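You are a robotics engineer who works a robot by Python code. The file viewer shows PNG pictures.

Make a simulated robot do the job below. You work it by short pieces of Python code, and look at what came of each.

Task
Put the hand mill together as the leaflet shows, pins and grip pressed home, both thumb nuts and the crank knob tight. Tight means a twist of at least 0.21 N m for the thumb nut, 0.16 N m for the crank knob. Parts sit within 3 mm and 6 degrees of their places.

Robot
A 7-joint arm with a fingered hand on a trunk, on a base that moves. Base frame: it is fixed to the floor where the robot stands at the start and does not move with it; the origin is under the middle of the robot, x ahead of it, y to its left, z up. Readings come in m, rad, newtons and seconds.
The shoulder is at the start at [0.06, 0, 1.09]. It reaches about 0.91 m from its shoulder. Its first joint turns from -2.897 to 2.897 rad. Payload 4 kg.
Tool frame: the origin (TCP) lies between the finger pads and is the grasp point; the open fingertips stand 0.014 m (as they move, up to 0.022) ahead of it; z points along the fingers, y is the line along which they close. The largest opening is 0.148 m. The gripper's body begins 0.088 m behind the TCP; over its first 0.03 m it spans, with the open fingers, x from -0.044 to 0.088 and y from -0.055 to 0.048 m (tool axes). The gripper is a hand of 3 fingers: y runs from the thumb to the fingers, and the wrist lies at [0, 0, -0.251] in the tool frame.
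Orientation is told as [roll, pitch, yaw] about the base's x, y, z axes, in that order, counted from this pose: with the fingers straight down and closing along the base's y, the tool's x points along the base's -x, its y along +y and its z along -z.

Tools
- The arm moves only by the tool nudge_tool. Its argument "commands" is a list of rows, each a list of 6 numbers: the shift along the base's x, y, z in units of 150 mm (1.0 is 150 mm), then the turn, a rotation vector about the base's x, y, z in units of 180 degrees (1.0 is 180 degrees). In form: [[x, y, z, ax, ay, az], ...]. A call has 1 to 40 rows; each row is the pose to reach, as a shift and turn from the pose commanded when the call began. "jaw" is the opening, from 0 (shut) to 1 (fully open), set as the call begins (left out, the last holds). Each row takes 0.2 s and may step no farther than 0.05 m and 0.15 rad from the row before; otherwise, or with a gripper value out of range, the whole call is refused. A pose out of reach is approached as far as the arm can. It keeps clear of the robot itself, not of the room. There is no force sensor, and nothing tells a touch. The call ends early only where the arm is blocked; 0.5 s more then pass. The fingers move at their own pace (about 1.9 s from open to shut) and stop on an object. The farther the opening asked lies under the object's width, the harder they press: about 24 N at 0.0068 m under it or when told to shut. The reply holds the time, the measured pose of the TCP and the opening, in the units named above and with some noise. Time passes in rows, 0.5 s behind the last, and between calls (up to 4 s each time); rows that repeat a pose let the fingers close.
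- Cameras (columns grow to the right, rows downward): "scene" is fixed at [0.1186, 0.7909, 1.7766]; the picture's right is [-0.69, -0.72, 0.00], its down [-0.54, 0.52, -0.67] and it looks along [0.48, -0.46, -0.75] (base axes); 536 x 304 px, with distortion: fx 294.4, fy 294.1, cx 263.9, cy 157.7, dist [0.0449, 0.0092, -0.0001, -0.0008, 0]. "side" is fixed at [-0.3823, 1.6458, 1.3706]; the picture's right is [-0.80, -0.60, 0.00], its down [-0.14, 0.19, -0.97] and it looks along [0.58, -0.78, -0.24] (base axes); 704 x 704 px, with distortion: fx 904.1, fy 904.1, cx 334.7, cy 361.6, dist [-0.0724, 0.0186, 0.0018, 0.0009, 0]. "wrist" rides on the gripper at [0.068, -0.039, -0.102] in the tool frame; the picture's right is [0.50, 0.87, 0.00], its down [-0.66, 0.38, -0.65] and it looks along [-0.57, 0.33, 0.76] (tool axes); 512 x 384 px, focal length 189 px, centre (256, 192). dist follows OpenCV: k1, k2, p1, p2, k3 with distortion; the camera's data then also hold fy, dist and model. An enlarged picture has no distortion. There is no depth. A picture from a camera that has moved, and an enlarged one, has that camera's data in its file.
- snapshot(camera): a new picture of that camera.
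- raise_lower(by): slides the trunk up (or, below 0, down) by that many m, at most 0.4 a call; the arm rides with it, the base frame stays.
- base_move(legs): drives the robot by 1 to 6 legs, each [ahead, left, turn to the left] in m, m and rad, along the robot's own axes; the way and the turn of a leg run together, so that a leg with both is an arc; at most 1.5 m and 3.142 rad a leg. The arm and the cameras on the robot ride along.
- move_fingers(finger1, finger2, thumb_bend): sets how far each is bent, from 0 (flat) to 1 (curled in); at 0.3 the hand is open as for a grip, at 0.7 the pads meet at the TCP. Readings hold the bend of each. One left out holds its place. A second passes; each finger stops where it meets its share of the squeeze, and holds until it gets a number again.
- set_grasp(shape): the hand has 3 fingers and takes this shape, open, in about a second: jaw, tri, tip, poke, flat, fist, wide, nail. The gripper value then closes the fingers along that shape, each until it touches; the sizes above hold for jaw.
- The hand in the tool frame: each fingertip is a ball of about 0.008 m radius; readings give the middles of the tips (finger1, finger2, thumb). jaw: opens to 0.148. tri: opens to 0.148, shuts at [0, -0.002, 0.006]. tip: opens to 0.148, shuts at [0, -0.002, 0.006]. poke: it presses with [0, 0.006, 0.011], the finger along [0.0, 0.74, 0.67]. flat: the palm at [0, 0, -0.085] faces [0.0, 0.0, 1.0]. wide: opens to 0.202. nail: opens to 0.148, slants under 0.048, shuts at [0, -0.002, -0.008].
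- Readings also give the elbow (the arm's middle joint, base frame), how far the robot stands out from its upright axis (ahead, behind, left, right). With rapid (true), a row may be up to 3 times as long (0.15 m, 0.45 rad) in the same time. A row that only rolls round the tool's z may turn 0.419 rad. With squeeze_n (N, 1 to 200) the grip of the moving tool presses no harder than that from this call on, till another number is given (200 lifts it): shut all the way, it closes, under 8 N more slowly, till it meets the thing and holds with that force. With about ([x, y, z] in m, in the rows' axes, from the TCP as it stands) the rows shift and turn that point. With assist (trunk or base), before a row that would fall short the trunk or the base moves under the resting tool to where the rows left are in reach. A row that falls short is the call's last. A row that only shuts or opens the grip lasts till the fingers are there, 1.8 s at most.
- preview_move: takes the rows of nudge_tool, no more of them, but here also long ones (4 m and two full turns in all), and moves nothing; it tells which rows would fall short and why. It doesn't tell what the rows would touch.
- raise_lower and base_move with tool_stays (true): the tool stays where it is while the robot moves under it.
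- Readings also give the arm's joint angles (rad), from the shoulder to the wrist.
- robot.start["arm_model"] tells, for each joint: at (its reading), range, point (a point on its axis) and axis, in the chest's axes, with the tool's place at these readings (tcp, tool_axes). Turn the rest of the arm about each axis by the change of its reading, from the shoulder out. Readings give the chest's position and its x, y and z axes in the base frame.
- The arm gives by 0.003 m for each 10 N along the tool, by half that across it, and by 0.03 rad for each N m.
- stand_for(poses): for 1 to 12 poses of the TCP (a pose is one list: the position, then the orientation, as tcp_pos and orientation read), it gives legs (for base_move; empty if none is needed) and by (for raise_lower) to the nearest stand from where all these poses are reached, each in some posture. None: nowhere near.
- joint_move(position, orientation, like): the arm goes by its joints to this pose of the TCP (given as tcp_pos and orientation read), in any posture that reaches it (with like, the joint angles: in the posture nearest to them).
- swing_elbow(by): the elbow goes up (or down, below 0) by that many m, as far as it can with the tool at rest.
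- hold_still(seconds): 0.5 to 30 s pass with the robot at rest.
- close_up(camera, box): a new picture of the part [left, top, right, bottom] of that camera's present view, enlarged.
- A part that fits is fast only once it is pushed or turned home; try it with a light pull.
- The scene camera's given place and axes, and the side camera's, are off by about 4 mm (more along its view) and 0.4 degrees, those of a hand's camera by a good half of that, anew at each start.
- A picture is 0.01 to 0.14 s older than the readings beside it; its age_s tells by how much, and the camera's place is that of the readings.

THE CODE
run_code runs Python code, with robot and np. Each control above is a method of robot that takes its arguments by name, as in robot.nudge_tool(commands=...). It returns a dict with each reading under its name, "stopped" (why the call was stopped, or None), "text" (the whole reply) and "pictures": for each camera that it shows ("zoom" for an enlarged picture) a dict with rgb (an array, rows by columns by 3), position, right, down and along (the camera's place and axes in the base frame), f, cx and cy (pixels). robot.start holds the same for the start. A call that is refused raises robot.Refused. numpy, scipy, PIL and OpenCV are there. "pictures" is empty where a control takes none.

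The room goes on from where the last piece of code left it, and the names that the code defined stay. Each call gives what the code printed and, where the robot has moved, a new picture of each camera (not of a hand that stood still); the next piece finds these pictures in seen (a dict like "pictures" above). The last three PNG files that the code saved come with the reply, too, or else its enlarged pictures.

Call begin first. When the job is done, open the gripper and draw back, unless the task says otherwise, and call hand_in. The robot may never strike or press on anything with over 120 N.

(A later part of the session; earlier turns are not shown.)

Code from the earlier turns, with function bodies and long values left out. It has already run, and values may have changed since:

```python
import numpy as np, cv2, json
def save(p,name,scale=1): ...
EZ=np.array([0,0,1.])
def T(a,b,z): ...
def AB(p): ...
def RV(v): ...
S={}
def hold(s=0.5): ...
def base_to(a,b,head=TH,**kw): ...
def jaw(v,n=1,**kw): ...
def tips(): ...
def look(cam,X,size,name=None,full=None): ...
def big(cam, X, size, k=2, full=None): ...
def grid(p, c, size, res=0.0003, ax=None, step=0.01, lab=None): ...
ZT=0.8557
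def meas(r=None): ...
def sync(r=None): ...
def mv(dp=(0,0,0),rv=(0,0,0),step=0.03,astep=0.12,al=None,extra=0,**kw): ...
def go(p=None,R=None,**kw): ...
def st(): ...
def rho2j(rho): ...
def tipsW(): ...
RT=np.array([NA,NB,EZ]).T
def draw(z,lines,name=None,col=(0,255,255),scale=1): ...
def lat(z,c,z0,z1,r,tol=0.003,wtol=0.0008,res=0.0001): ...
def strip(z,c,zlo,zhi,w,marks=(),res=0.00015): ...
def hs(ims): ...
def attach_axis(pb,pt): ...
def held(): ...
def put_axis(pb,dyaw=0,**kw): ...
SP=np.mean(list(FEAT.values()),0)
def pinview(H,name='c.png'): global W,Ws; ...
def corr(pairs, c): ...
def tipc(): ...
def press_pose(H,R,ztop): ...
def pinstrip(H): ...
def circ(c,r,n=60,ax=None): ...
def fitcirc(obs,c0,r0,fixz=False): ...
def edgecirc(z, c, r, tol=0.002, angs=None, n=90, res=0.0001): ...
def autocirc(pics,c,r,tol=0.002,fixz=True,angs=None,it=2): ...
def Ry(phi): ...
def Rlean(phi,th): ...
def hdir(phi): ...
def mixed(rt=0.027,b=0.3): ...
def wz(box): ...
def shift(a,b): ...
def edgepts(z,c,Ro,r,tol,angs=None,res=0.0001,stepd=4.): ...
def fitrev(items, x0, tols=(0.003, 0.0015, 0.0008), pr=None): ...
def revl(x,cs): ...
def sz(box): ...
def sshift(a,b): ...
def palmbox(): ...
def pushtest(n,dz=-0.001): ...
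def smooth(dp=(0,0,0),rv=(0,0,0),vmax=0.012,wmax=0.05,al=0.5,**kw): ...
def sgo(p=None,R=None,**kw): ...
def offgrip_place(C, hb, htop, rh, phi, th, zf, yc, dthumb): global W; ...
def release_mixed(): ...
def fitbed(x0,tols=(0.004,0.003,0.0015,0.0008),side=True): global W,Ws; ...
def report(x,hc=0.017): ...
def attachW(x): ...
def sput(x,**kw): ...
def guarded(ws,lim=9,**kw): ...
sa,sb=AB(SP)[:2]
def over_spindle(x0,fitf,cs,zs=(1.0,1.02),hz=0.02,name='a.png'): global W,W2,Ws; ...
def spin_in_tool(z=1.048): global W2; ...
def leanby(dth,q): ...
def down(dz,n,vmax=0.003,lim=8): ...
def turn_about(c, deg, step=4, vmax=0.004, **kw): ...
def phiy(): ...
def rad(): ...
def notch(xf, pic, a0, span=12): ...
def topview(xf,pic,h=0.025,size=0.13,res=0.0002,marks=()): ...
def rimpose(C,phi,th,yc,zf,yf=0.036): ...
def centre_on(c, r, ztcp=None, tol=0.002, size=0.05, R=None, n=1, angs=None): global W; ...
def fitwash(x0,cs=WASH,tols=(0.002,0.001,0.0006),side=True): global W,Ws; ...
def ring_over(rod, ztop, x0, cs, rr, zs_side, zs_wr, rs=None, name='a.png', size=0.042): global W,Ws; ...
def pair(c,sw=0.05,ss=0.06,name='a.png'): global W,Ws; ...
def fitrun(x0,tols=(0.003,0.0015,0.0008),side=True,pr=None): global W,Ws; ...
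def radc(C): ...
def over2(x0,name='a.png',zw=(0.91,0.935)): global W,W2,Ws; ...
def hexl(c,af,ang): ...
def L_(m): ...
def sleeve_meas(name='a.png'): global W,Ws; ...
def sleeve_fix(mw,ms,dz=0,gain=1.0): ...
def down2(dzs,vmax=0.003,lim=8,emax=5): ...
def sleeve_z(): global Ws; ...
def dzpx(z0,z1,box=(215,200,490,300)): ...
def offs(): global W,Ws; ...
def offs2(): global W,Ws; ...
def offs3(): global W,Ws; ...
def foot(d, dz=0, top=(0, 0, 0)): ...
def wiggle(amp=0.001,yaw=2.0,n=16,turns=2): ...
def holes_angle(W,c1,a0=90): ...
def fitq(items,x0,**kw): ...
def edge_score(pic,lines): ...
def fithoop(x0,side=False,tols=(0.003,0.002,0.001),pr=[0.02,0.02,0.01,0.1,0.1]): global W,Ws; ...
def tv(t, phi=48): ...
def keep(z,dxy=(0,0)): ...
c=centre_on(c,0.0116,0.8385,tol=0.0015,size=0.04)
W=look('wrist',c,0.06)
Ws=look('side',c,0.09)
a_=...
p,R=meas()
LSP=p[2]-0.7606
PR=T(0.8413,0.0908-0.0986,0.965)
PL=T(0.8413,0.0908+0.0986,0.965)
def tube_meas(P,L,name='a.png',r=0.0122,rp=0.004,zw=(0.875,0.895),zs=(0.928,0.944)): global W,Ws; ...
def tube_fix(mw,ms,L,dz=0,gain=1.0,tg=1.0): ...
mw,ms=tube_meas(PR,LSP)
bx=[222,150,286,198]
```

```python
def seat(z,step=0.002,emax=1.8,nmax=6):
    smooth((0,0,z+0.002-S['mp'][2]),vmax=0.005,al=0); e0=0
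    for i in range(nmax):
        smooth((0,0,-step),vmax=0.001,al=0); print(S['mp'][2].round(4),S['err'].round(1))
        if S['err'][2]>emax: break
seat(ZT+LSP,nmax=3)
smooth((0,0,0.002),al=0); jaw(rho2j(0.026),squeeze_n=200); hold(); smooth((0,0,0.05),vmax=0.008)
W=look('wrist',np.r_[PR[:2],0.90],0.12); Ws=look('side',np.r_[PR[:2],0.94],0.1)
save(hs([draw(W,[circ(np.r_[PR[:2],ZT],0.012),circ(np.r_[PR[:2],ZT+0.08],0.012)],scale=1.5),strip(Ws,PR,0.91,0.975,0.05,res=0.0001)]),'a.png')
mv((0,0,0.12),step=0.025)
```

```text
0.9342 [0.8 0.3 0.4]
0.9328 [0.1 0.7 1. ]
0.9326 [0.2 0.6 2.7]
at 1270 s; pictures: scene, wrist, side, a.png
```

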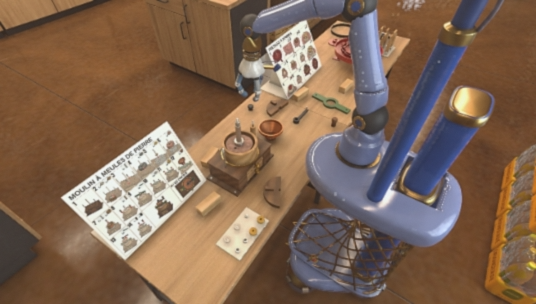

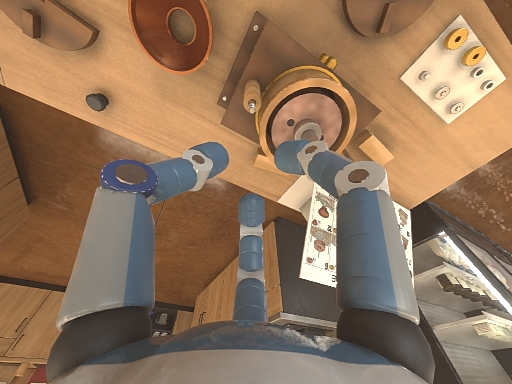

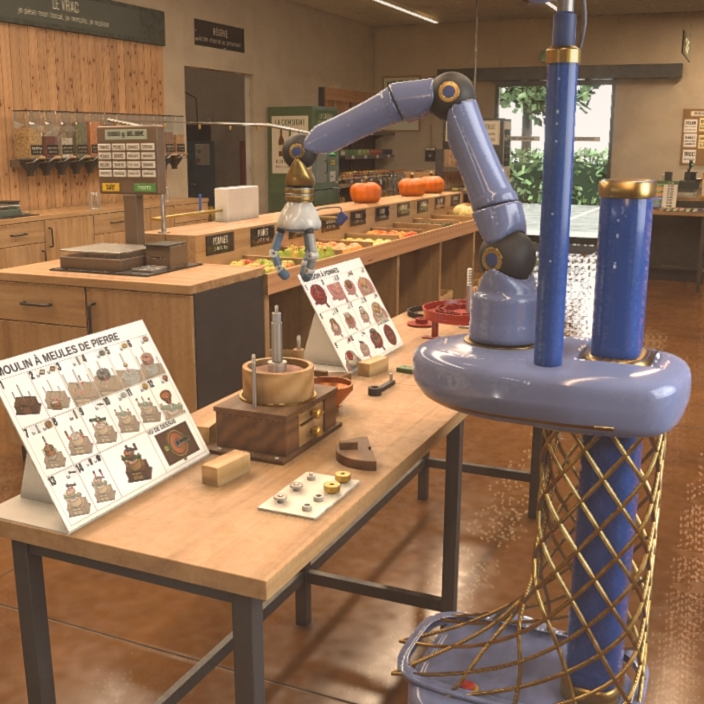

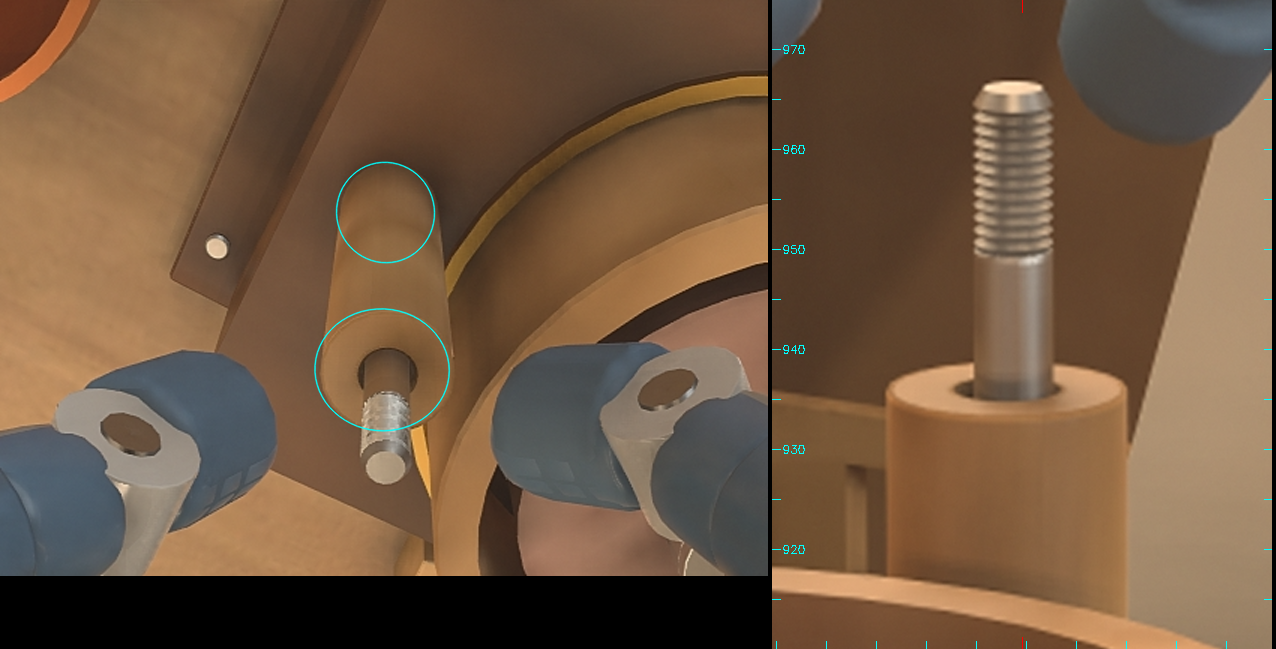

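```python
go(T(0.72,-0.12,1.12),Ry(90))
base_to(0.27,-0.06); base_to(0.27,-0.40); sync()
jaw(rho2j(0.03))
go(T(0.70,-0.55,1.0),Ry(70)); st()
Wbr=big('wrist',T(0.70,-0.55,0.77),0.3)
save(grid(Wbr,T(0.70,-0.55,0.773),(0.2,0.3),0.0003),'a.png')
go(T(0.63,-0.72,0.98),Ry(60)); go(T(0.612,-0.755,0.92),Ry(60)); st()
W=big('wrist',T(0.609,-0.755,0.81),0.22); save(draw(W,[circ(T(0.609,-0.755,0.8406),0.012),circ(T(0.609,-0.755,0.7606),0.012)]),'b.png')
```

```text
base [ 0.2706 -0.0603  1.1509] [0.2773, -0.0037, 0.208] [0.433, 0.333, 0.324, 0.322]
base [ 0.2716 -0.4007  1.1494] [0.3503, -0.3325, 0.216] [0.433, 0.333, 0.324, 0.301]
  large error [ 2.7  2.1 -0.9] [-1.   3.8  3.1]
t 1278.1 ab [ 0.7027 -0.5479  0.9991] err [ 2.7  2.1 -0.9] [-1.  4.  3.] yaw -0.346 w 0.0434 q [0.648, 0.358, 0.318, 2.021, -0.159, 0.789, -1.461]
t 1281.0 ab [ 0.6107 -0.7554  0.9203] err [-1.3 -0.4  0.3] [-0.  4.  1.] yaw -0.523 w 0.0435 q [1.025, 0.627, 0.157, 1.859, -0.154, 0.672, -1.824]
at 1281 s; pictures: scene, wrist, side, a.png, b.png
```

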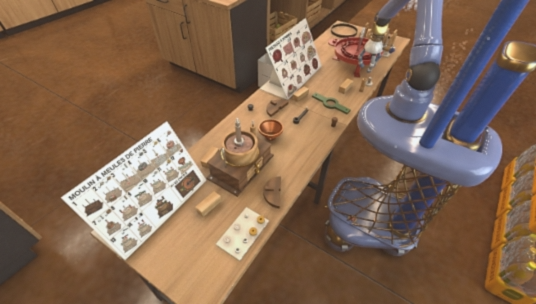

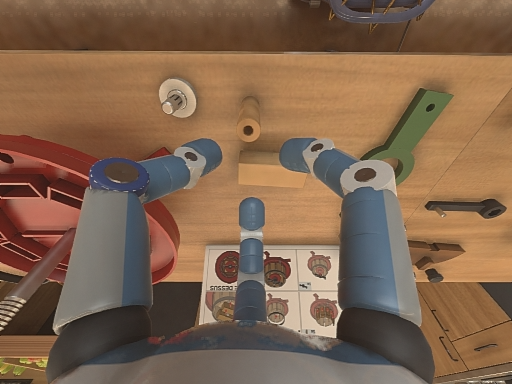

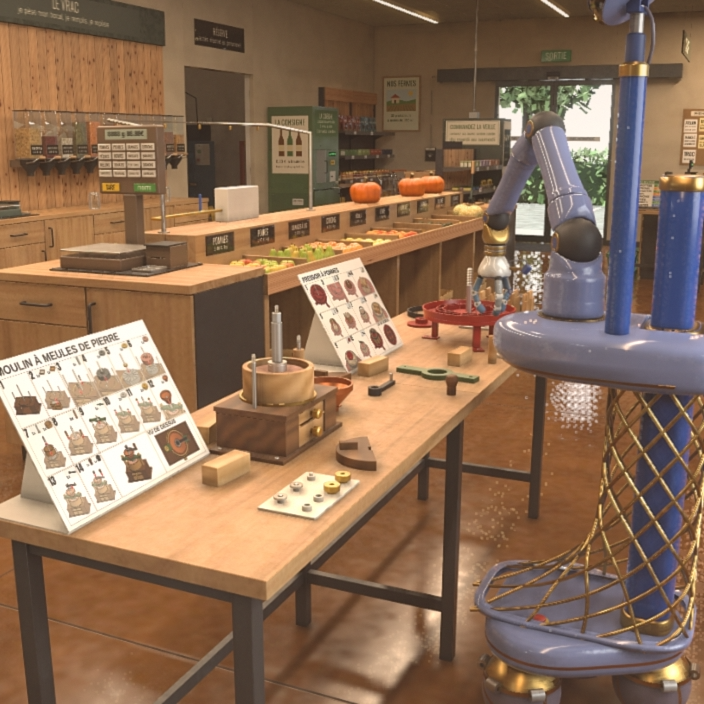

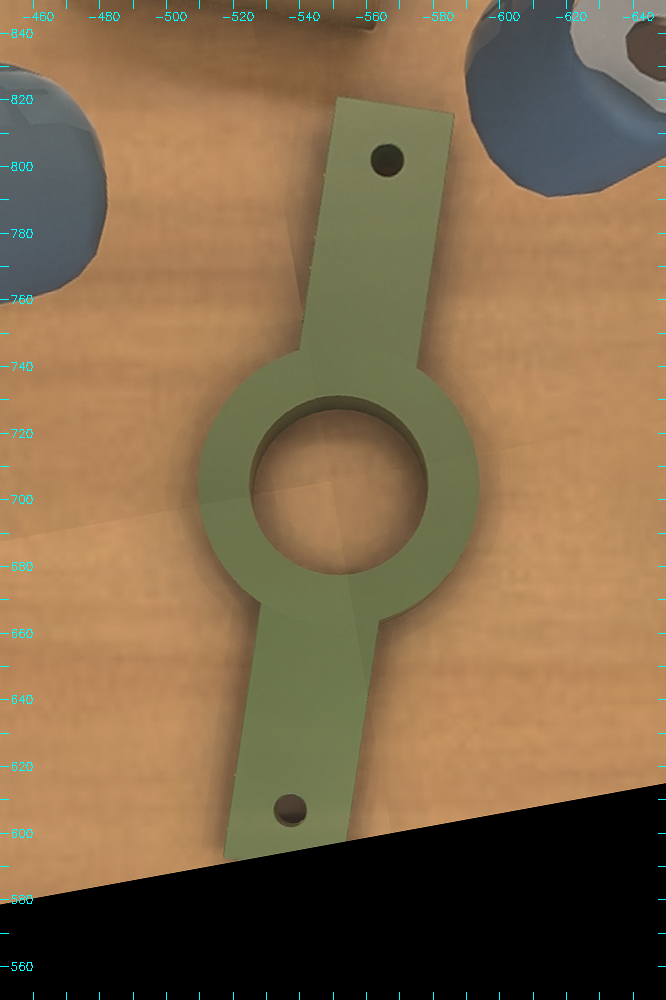

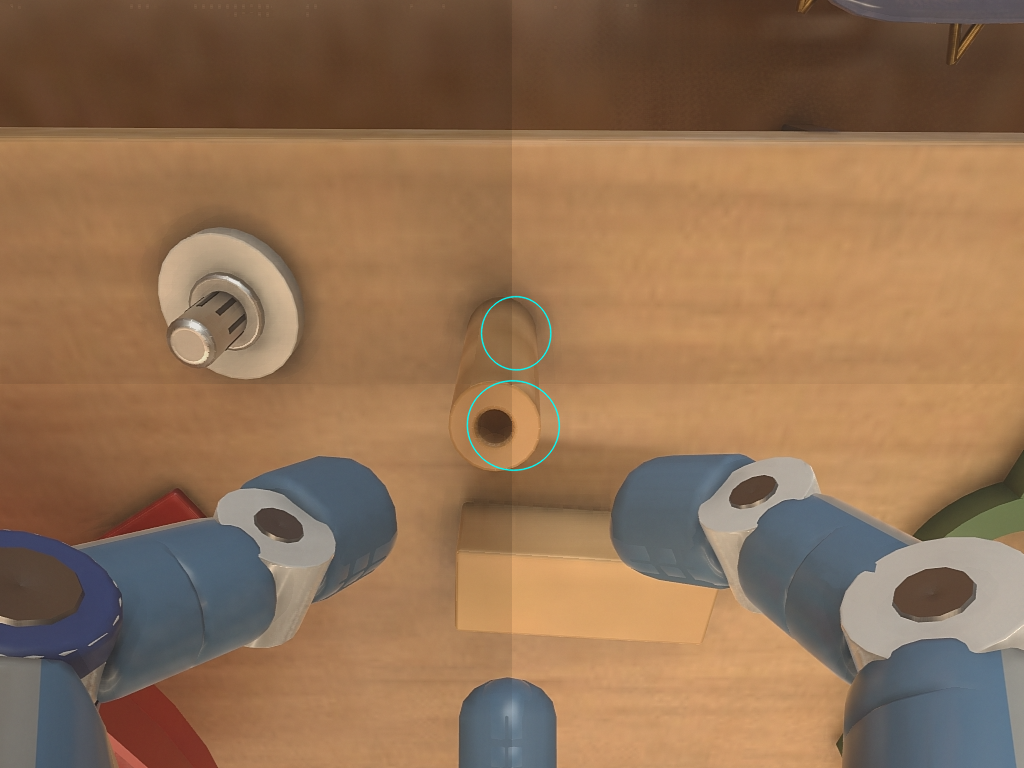

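```python
go(T(0.609,-0.760,0.885),Ry(60),step=0.015)
c=centre_on(T(0.609,-0.760,0.8406),0.0118,0.857,tol=0.002,size=0.045)
c=centre_on(c,0.0118,0.8405,tol=0.0015,size=0.04); st()
W=look('wrist',c,0.06); c_,r_,q_=autocirc([W],c,0.0118,tol=0.0015); print(W['mR'].T@(c_-W['mp']))
jaw(0,squeeze_n=14); hold(); print(tips().ravel(),S['grip_width']); p,R=meas(); LSP=p[2]-0.7606-0.001; print(LSP)
smooth((0,0,0.03),vmax=0.005); sgo(T(0.63,-0.70,1.0),Ry(70),vmax=0.02); sgo(T(0.70,-0.45,1.12),Ry(90),vmax=0.025); print(tips().ravel())
W=look('wrist',S['mp']-[0,0,0.03],0.12,'a.png')
```

```text
circle [ 0.6096 -0.7599  0.8406] 0.0119 0.67 off [1.6 0.3 0. ]
circle [ 0.6104 -0.7604  0.8406] 0.012 0.71 off [-0.7 -1.2  0. ]
t 1284.2 ab [ 0.6098 -0.7602  0.8401] err [ 0.2  0.7 -1.4] [-2.  3. -0.] yaw -0.524 w 0.0435 q [1.004, 0.808, 0.122, 1.838, -0.19, 0.508, -1.801]
[-0.0003 -0.0005 -0.0005]
[ 0.0142  0.008   0.0053 -0.0144  0.0075  0.0064 -0.0002 -0.0168  0.0047] 0.0186
0.0787530469923865
[ 0.0139  0.0065  0.006  -0.0138  0.0065  0.0055 -0.0007 -0.0179  0.005 ]
at 1295 s; pictures: scene, wrist, side, a.png
```

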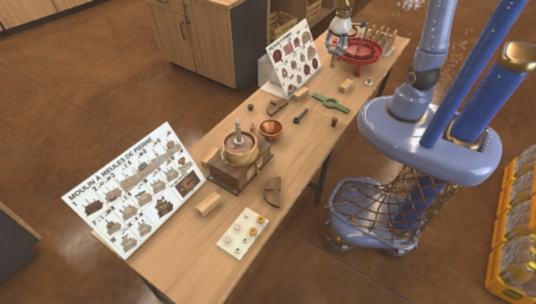

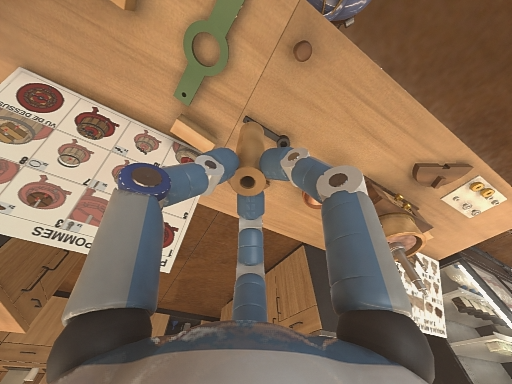

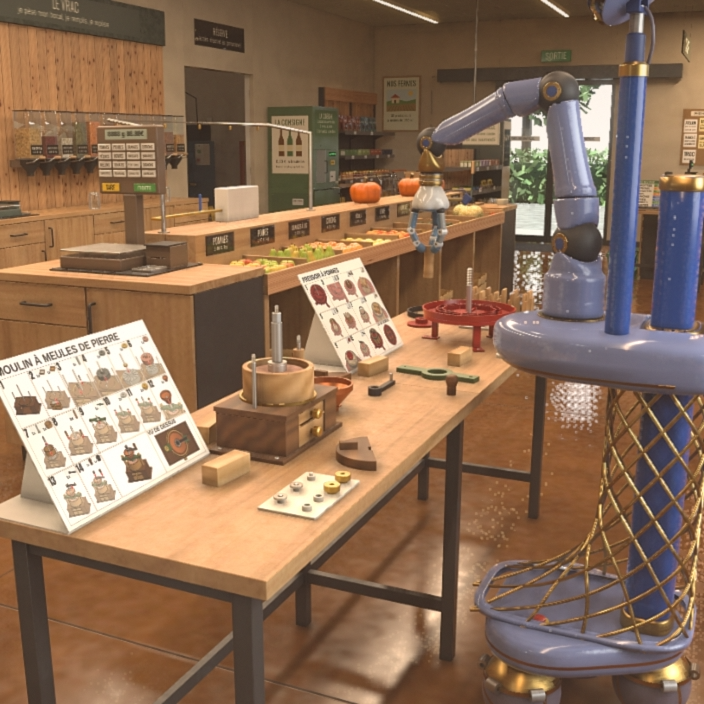

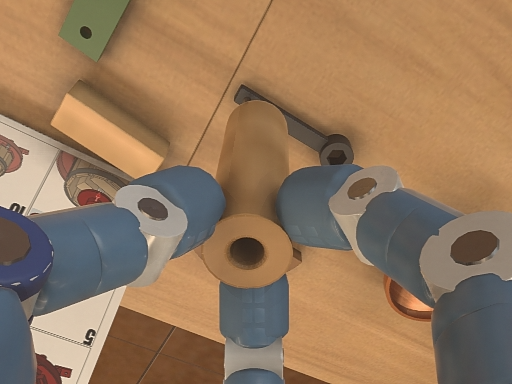

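```python
base_to(0.28,0.06); sync()
sgo(T(0.74,0.19,1.10),Ry(90),vmax=0.02); sgo(PL+[0,0,LSP+0.03],vmax=0.015); sgo(PL+[0,0,LSP+0.008],vmax=0.008); st()
def tube_meas(P,L,name='a.png',r=0.0121,rp=0.004,zw=(0.875,0.895),zs=(0.928,0.944)):
    global W,Ws
    zb=S['mp'][2]-L
    W=look('wrist',np.r_[P[:2],zb-0.01],0.11); Ws=look('side',np.r_[P[:2],zb+0.015],0.14)
    w1=lat(W,P,zb+0.003,zb+0.012,r,tol=0.006,wtol=0.0006); w2=lat(W,P,zb+0.022,zb+0.031,r,tol=0.006,wtol=0.0006); w0=lat(W,P,zw[0],zw[1],rp,tol=0.004,wtol=0.0005)
    s1=lat(Ws,P,zb+0.004,zb+0.016,r,tol=0.006,wtol=0.0006); s2=lat(Ws,P,zb+0.04,zb+0.055,r,tol=0.006,wtol=0.0006); s0=lat(Ws,P,zs[0],zs[1],rp,tol=0.004,wtol=0.0005)
    for n,ms_ in (('wrist',(w0,w1,w2)),('side',(s0,s1,s2))): print(n,[(float(round(m['c'][2],3)),float(round(m['off']*1e3,2)),float(round(m['r']*1e3,2))) for m in ms_])
    save(hs([draw(W,L_(w0)+L_(w1)+L_(w2),scale=1.8),draw(Ws,L_(s0)+L_(s1)+L_(s2))]),name)
    return (w0,w1,w2),(s0,s1,s2)
mw,ms=tube_meas(PL,LSP)
```

```text
base [0.2814 0.0662 1.1503] [0.2615, 0.1243, 0.217] [0.485, 0.33, 0.325, 0.312]
t 1305.5 ab [0.8418 0.1895 1.0521] err [0.5 0.1 0.3] [ 0.  1. -1.] yaw -0.002 w 0.0204 q [0.134, 0.627, 0.562, 1.471, -0.349, 1.147, -1.079]
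wrist [(0.885, 1.21, 4.02), (0.981, 2.96, 12.1), (1.0, 2.64, 11.87)]
side [(0.936, -0.3, 3.96), (0.983, 0.41, 12.05), (1.021, -0.69, 12.08)]
at 1306 s; pictures: scene, wrist, side, a.png
```

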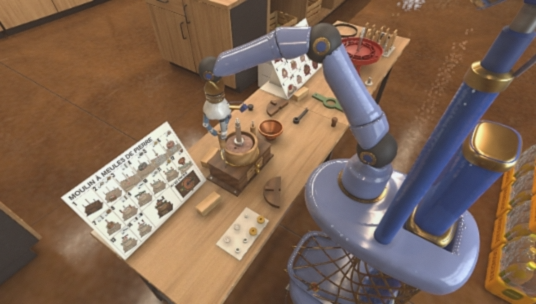

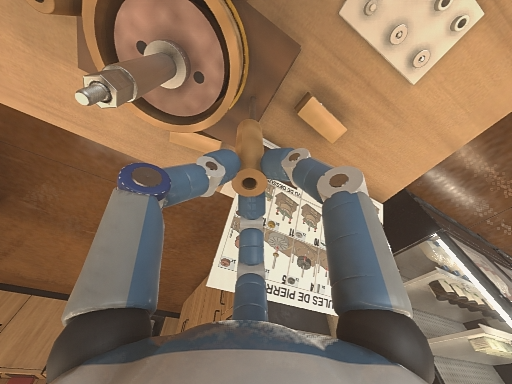

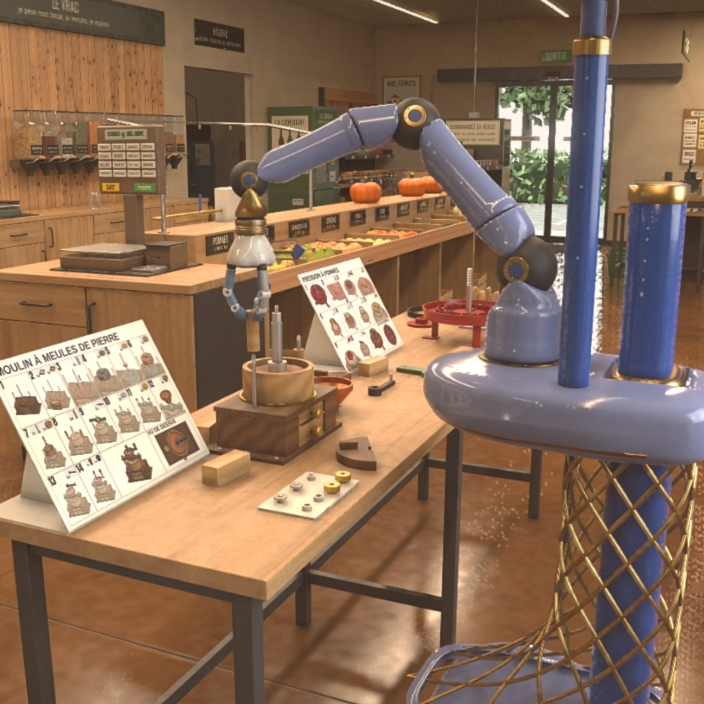

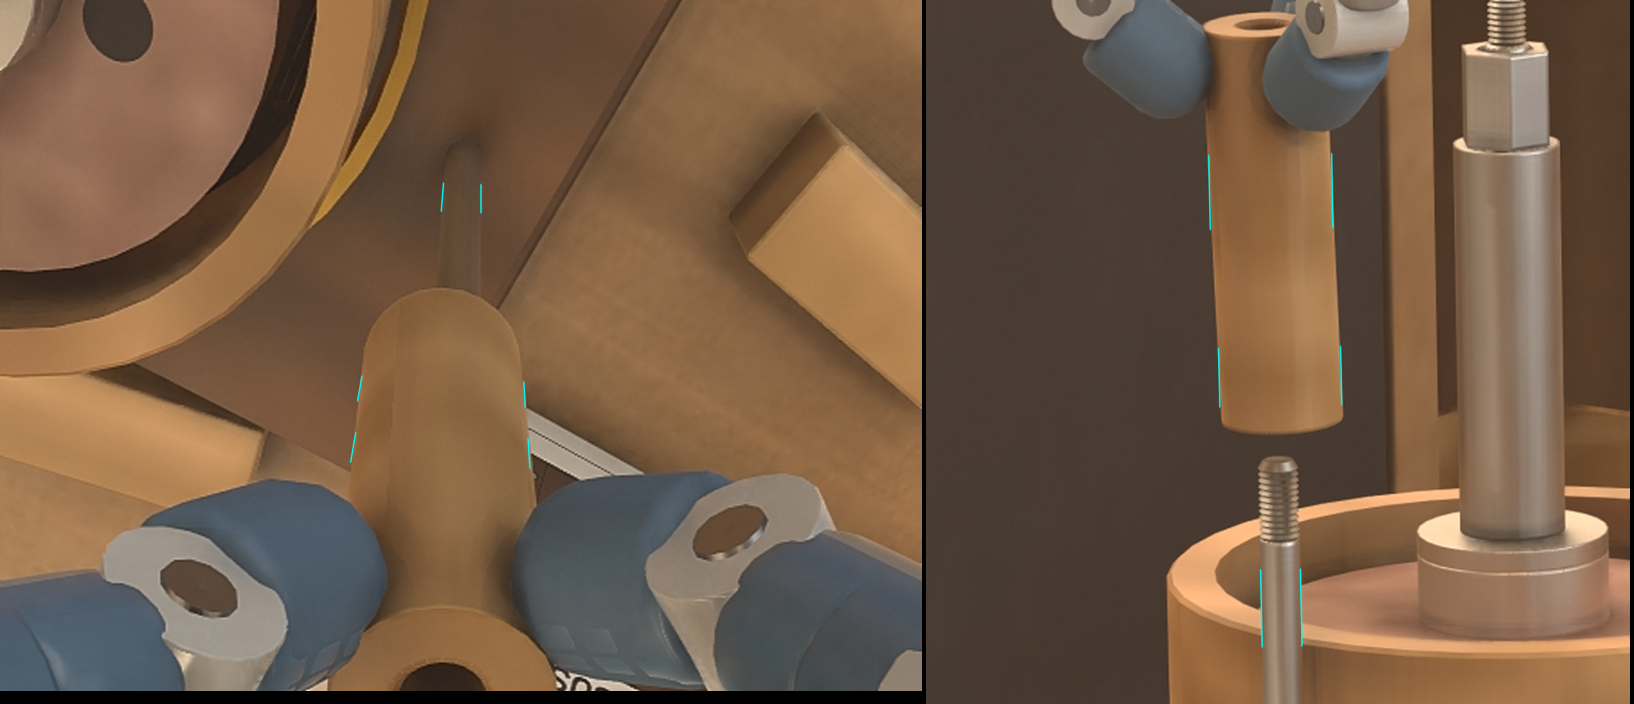

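```python
tube_fix(mw,ms,LSP,-0.003); mw,ms=tube_meas(PL,LSP)
off=max(abs(mw[1]['off']-mw[0]['off']),abs(ms[1]['off']-ms[0]['off']))
if off>0.0007: tube_fix(mw,ms,LSP,0,gain=0.8,tg=0.3); mw,ms=tube_meas(PL,LSP)
bx=[222,135,286,183]; ref=wz(bx)
ok=down2([-0.004,-0.004,-0.005,-0.01,-0.03,-0.025],lim=25,emax=3.2)
if ok:
    smooth((0,0,-0.025),vmax=0.005,al=0); print(S['mp'][2],S['err'].round(1))
pair(np.r_[PL[:2],0.93],0.12,0.16,'b.png')
```

```text
shift [0.05 2.14 0.  ] tilt [-15.1 -26.6   0. ]
wrist [(0.885, 1.22, 4.05), (0.977, 2.44, 11.96), (0.996, 2.23, 11.97)]
side [(0.936, -0.3, 3.96), (0.98, -1.06, 12.06), (1.017, -1.1, 12.07)]
shift [-1.22  0.82  0.  ] tilt [ 7.1 -8.7  0. ]
wrist [(0.885, 1.31, 4.07), (0.978, 0.73, 12.05), (0.997, 0.84, 12.07)]
side [(0.936, -0.24, 3.99), (0.98, -0.6, 12.09), (1.018, -0.31, 12.09)]
z 1.0456 shift (1, 0, 1.0) err [ 0.1 -1.7  0.7] [-5. -1.  0.]
z 1.0411 shift (1, -1, 0.99) err [ 0.9 -1.1  0.3] [-5. -1. -0.]
z 1.0363 shift (2, -1, 0.98) err [ 0.5 -1.2  0.5] [-5. -0.  0.]
z 1.0261 shift (2, 0, 0.99) err [ 0.5 -0.4  0.2] [-5. -0.  1.]
z 0.9969 shift (1, -1, 0.99) err [ 0.7 -1.1  1.1] [-4. -1. -0.]
z 0.9713 shift (3, -4, 0.98) err [ 0.  -0.5  0.4] [-4. -1.  0.]
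0.945858328545969 [-0.4 -1.2 -0. ]
at 1321 s; pictures: scene, wrist, side, a.png, b.png
```

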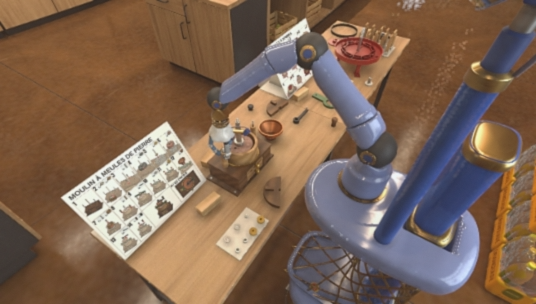

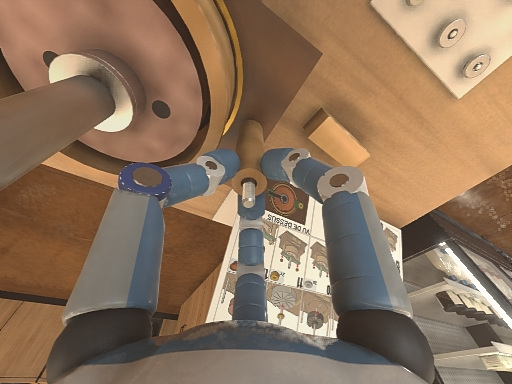

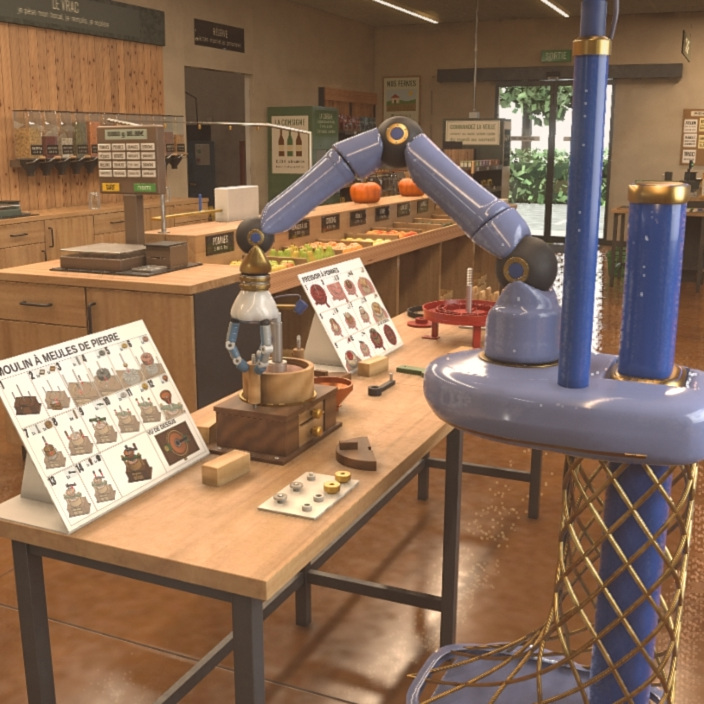

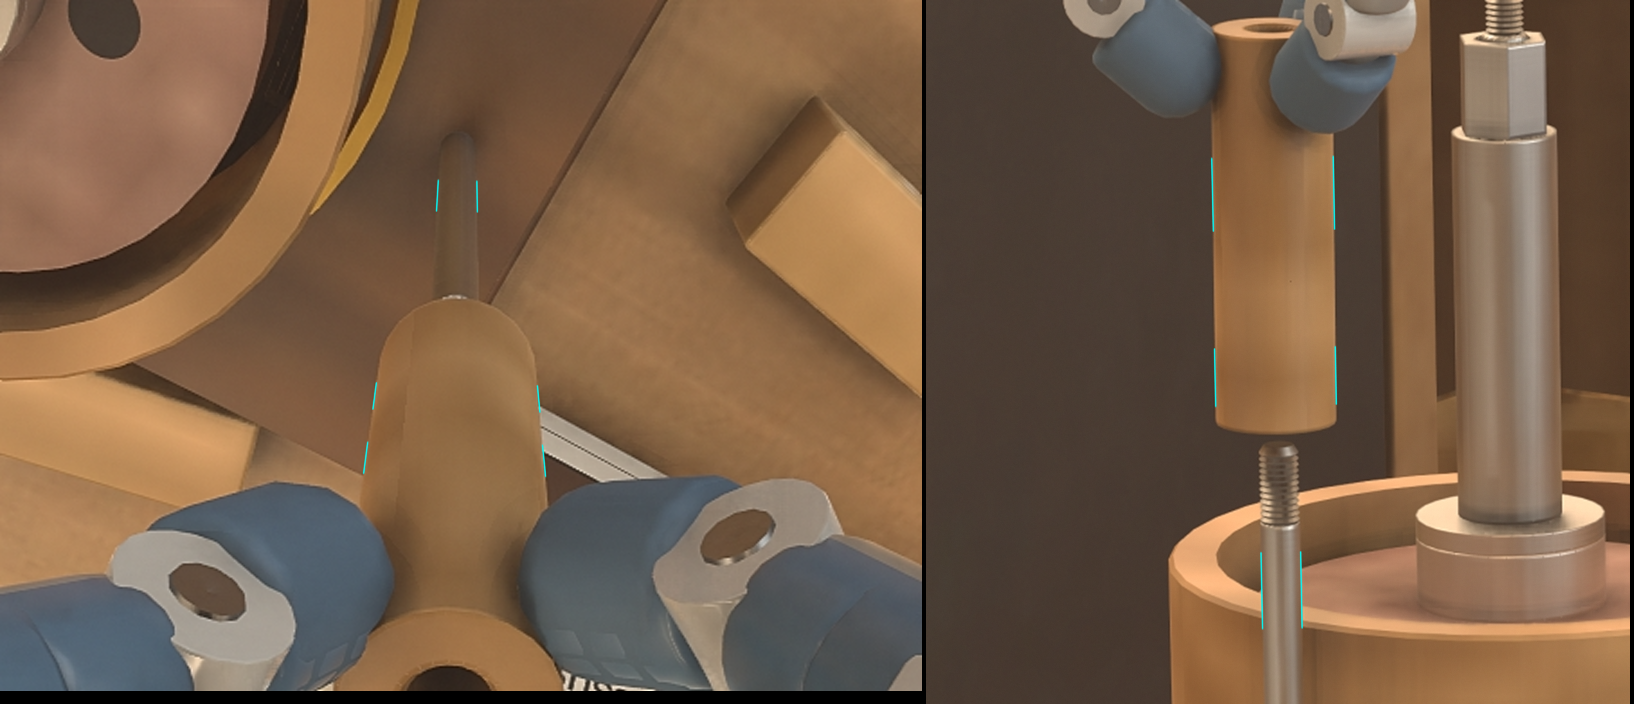

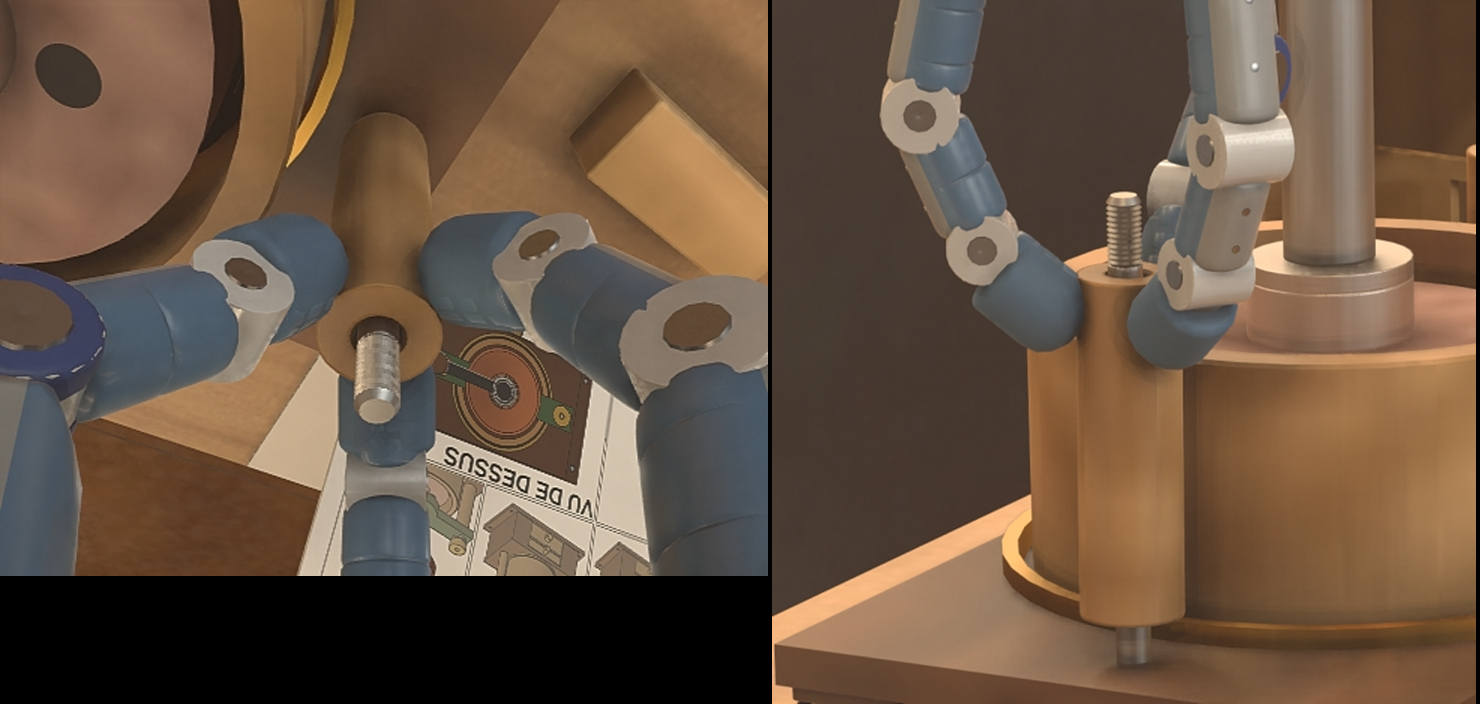

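```python
smooth((0,0,-0.008),vmax=0.002,al=0); print(S['mp'][2],S['err'].round(1))
jaw(rho2j(0.0235),squeeze_n=200); hold(); smooth((0,0,0.05),vmax=0.008)
Ws=look('side',np.r_[PL[:2],0.91],0.13)
save(strip(Ws,PL,0.845,0.975,0.06,res=0.00018),'a.png')
mv((0,0,0.125),step=0.025)
go(T(sa,sb,1.11),Ry(60)); 
W=big('wrist',np.r_[SP[:2],0.91],0.26)
c,r,q=autocirc([W],np.r_[SP[:2],ZT+0.0663],0.0639,tol=0.004); c1,r1,q1=autocirc([W],np.r_[SP[:2],0.9114],0.055,tol=0.003); print(AB(c),r,q,AB(c1),r1,q1)
save(grid(W,np.r_[SP[:2],ZT+0.0663],(0.26,0.2),0.00025),'b.png')
```

```text
0.9389091855283986 [-0.3 -0.7  1. ]
[0.8401 0.0891 0.922 ] 0.06373608156228665 1.0 [0.8408 0.0911 0.9114] 0.05483193706903535 0.9230769230769231
at 1330 s; pictures: scene, wrist, side, a.png, b.png
```

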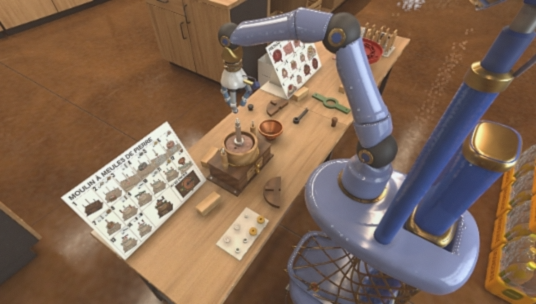

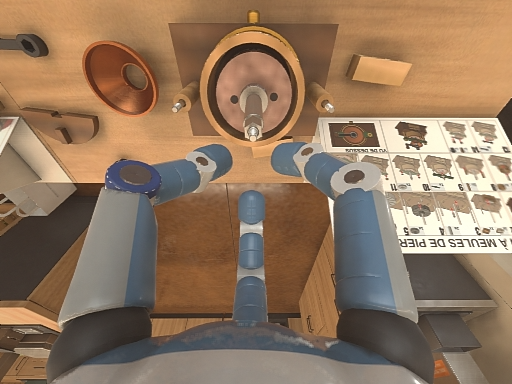

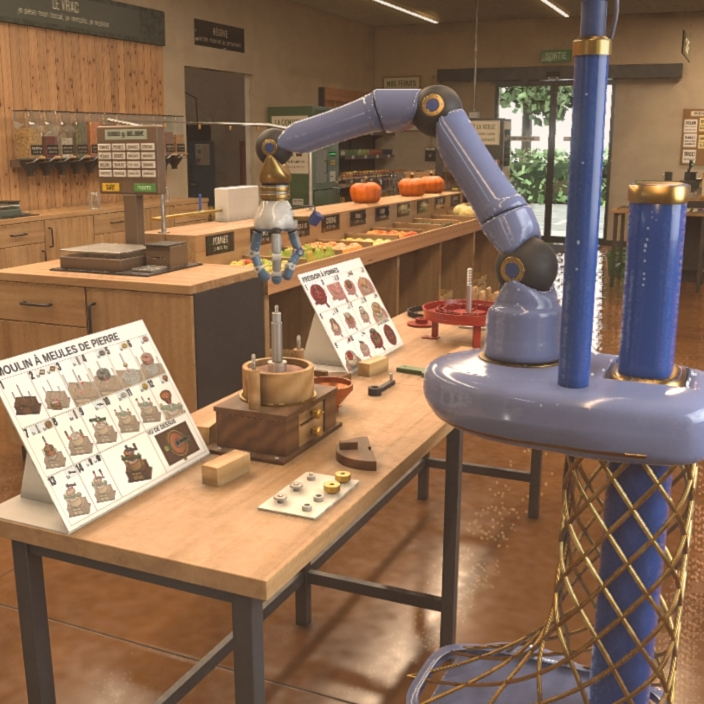

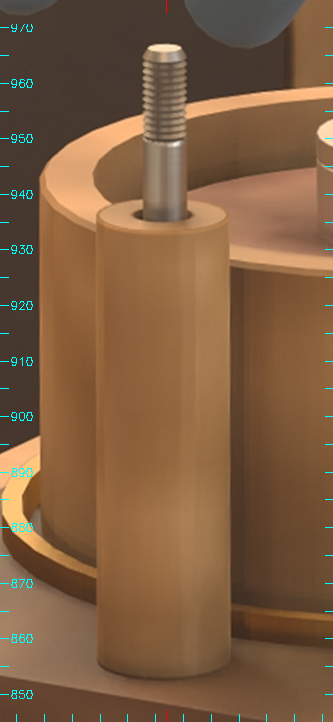

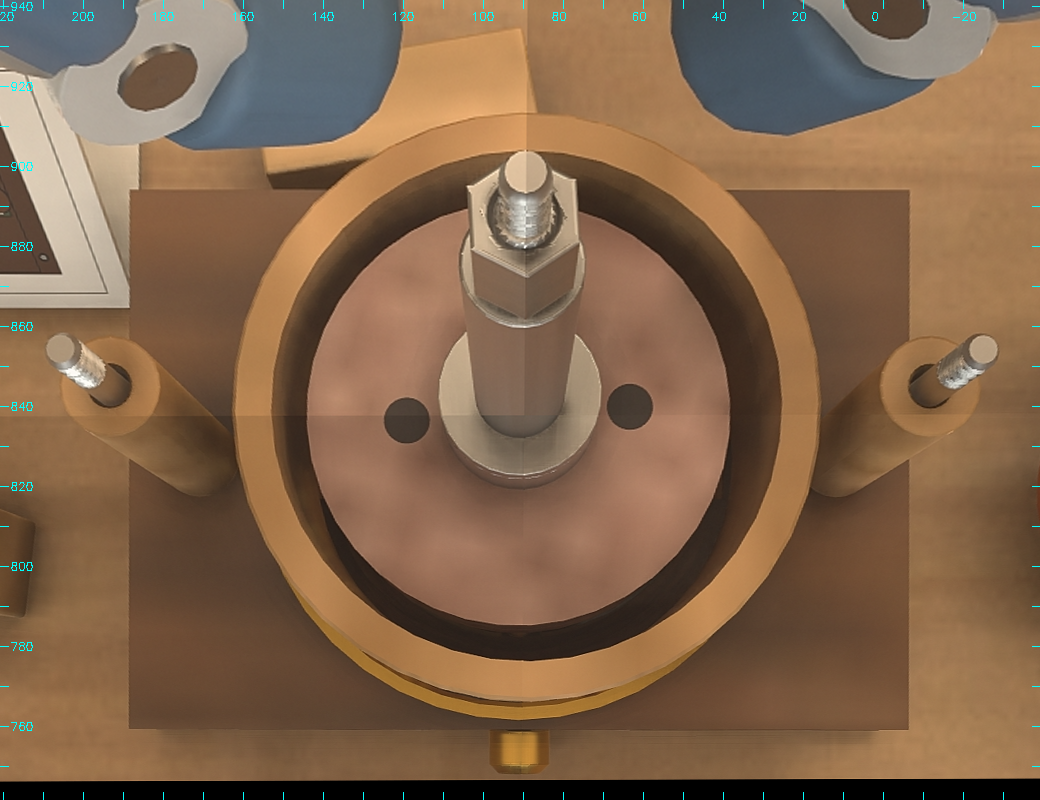

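```python
go(T(0.70,0.0,1.12),Ry(80))
base_to(0.27,-0.40); sync(); jaw(rho2j(0.062))
CB=T(0.7045,-0.5515,0.773)
go(CB+[0,0,0.15],Ry(81.5)); go(CB+[0,0,0.06],Ry(81.5),step=0.02); st()
W=big('wrist',CB,0.2)
c,r,q=autocirc([W,Wbr],CB,0.027,tol=0.003,fixz=False,angs=[(-100,100)]); print(AB(c),r,q)
c,r,q=autocirc([W],CB,0.027,tol=0.002); print(AB(c),r,q)
for h in (T(0.8018,-0.566,0.773),T(0.607,-0.537,0.773)):
    c_,r_,q_=autocirc([Wbr],h,0.005,tol=0.002); print(AB(c_),r_,q_)
save(grid(W,CB,(0.16,0.24),0.00025),'a.png'); look('side',CB,0.28,'b.png');
```

```text
base [ 0.2703 -0.3922  1.1498] [0.3469, -0.3264, 0.221] [0.484, 0.333, 0.325, 0.31]
t 1340.0 ab [ 0.705  -0.5514  0.8334] err [0.5 0.1 0.4] [ 1.  4. -2.] yaw -0.151 w 0.1079 q [0.578, 0.757, 0.206, 2.023, -0.372, 0.4, -1.499]
[ 0.7044 -0.5519  0.774 ] 0.026696704265425773 0.6534653465346535
[ 0.705  -0.5524  0.773 ] 0.027087585596865214 1.0
[ 0.8019 -0.5663  0.773 ] 0.005004521120291253 1.0
[ 0.6068 -0.5372  0.773 ] 0.004975253502217231 0.9560439560439561
at 1340 s; pictures: scene, wrist, side, a.png, b.png
```

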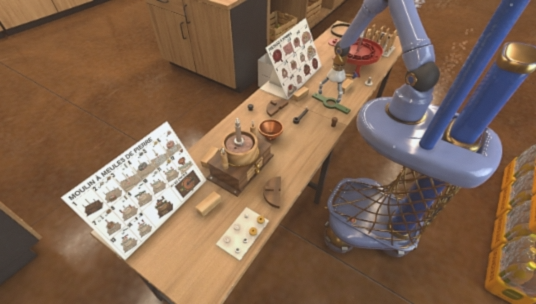

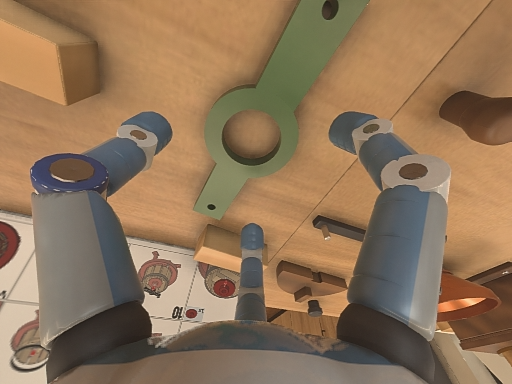

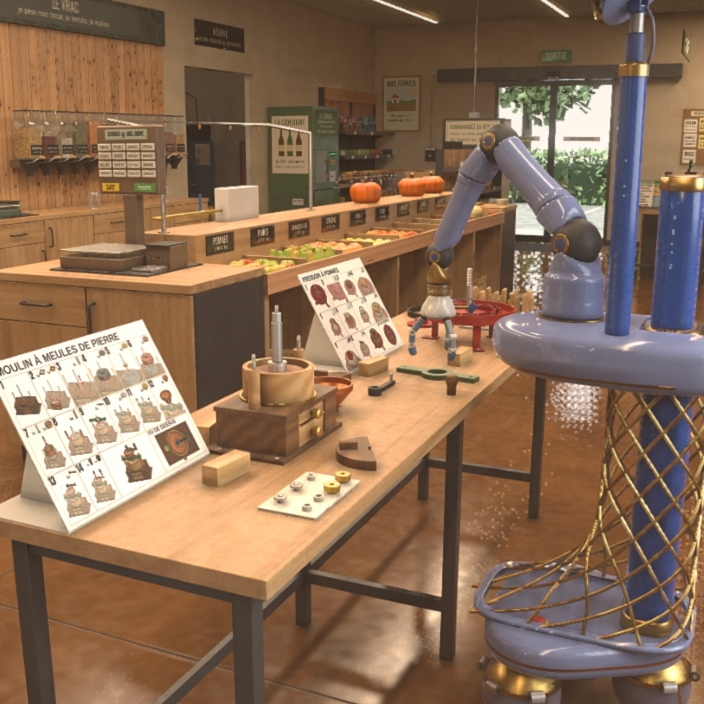

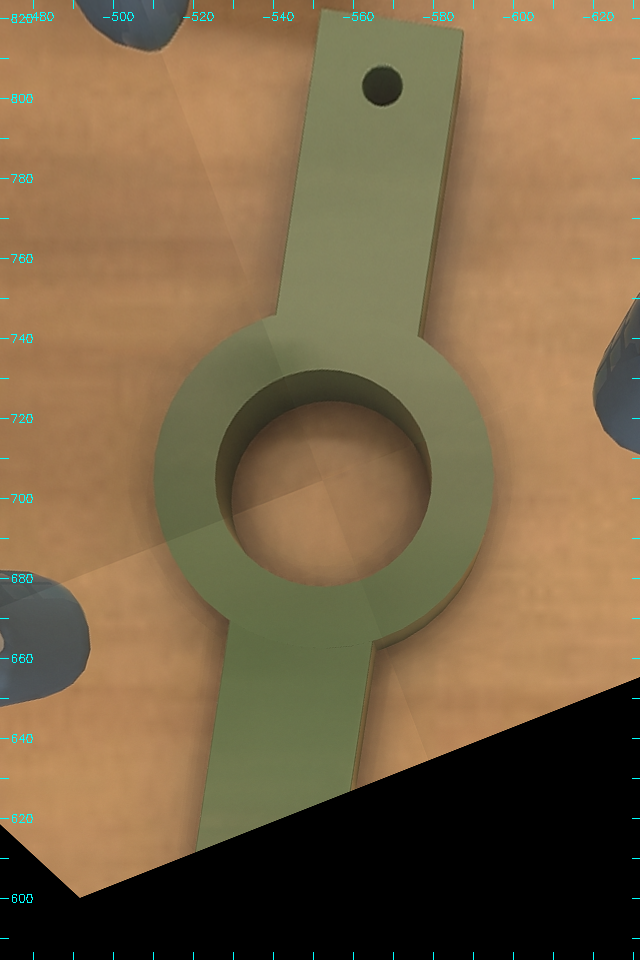

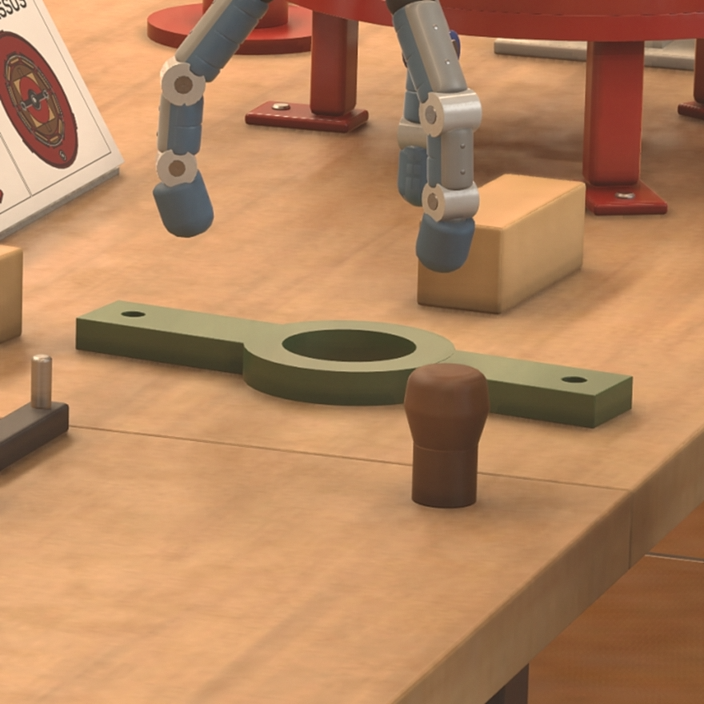

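```python
c=centre_on(T(0.705,-0.5524,0.7726),0.027,0.79,size=0.09)
c=centre_on(c,0.027,0.7752,size=0.09); st(); print(tipsW()[:,2])
jaw(0,squeeze_n=200); hold(); print(tips().ravel(),S['grip_width'],radc(c))
smooth((0,0,0.012),vmax=0.002,al=0); print(tips().ravel(),radc(c))
BRC=[(0.012,0.027),(0.012,0.0423)]
def fitbr(x0,tols=(0.003,0.0015,0.0008)):
    global W
    c=RT@np.array(x0[:3])+[0,0,0.012]; W=big('wrist',c,0.13); it=[(W,0.012,0.027,None),(W,0.012,0.0423,None)]; res=[]
    for d in (0,0.002,-0.002):
        x,q,s=fitq(it,np.array(x0[:5])+[0,0,d,0,0],tols=tols,pr=[0.02,0.02,0.01,0.1,0.1]); res.append((edge_score(W,revl(x,BRC)),x,s))
    res.sort(key=lambda r:-r[0]); print(res[0][2]); return res[0][1]
xb=fitbr(np.r_[AB(c)[:2],0.770,0,0]); report(xb,0.008)
bx=[200,130,310,212]; ref=wz(bx); hold(4); print(shift(ref,wz(bx)))
Ws=look('side',c+[0,0,0.02],0.26)
save(hs([draw(W,revl(xb,BRC)),draw(Ws,[])]),'a.png')
```

```text
circle [ 0.7052 -0.5523  0.7726] 0.0272 0.98 off [ 0.4 -0.9  0. ]
circle [ 0.705  -0.5516  0.7726] 0.0275 1.0 off [0.7 0.2 0. ]
t 1342.9 ab [ 0.7056 -0.5521  0.7754] err [-0.3  0.1  1.3] [0. 1. 1.] yaw -0.149 w 0.1078 q [0.527, 0.913, 0.143, 1.97, -0.408, 0.288, -1.464]
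[0.7704 0.7687 0.7694]
[ 0.0412  0.0241  0.0056 -0.0383  0.0216  0.0052 -0.0004 -0.0471  0.0064] 0.0771 ([(0.0464, 0.7697), (0.0449, 0.7699), (0.0475, 0.7687)], array([-0.3,  0. , -1.1]))
[ 0.0412  0.0241  0.0056 -0.0383  0.0216  0.0052 -0.0004 -0.0471  0.0064] ([(0.0458, 0.7828), (0.0451, 0.783), (0.048, 0.7819)], array([-0.7, -0.5, -2.2]))
fit [ 0.7042 -0.5539  0.7757] tilt deg [-0.09  0.07] inl [(90, 1.0), (90, 0.88)]
axis in tool [ 0.0022 -0.0016  0.0046] [ 0.002   0.0011 -1.    ] at palm y [ 0.0023 -0.0015 -0.088 ] tips above bottom [0.0071 0.0073 0.0061]
(0, 0, 1.0)
at 1352 s; pictures: scene, wrist, side, a.png
```

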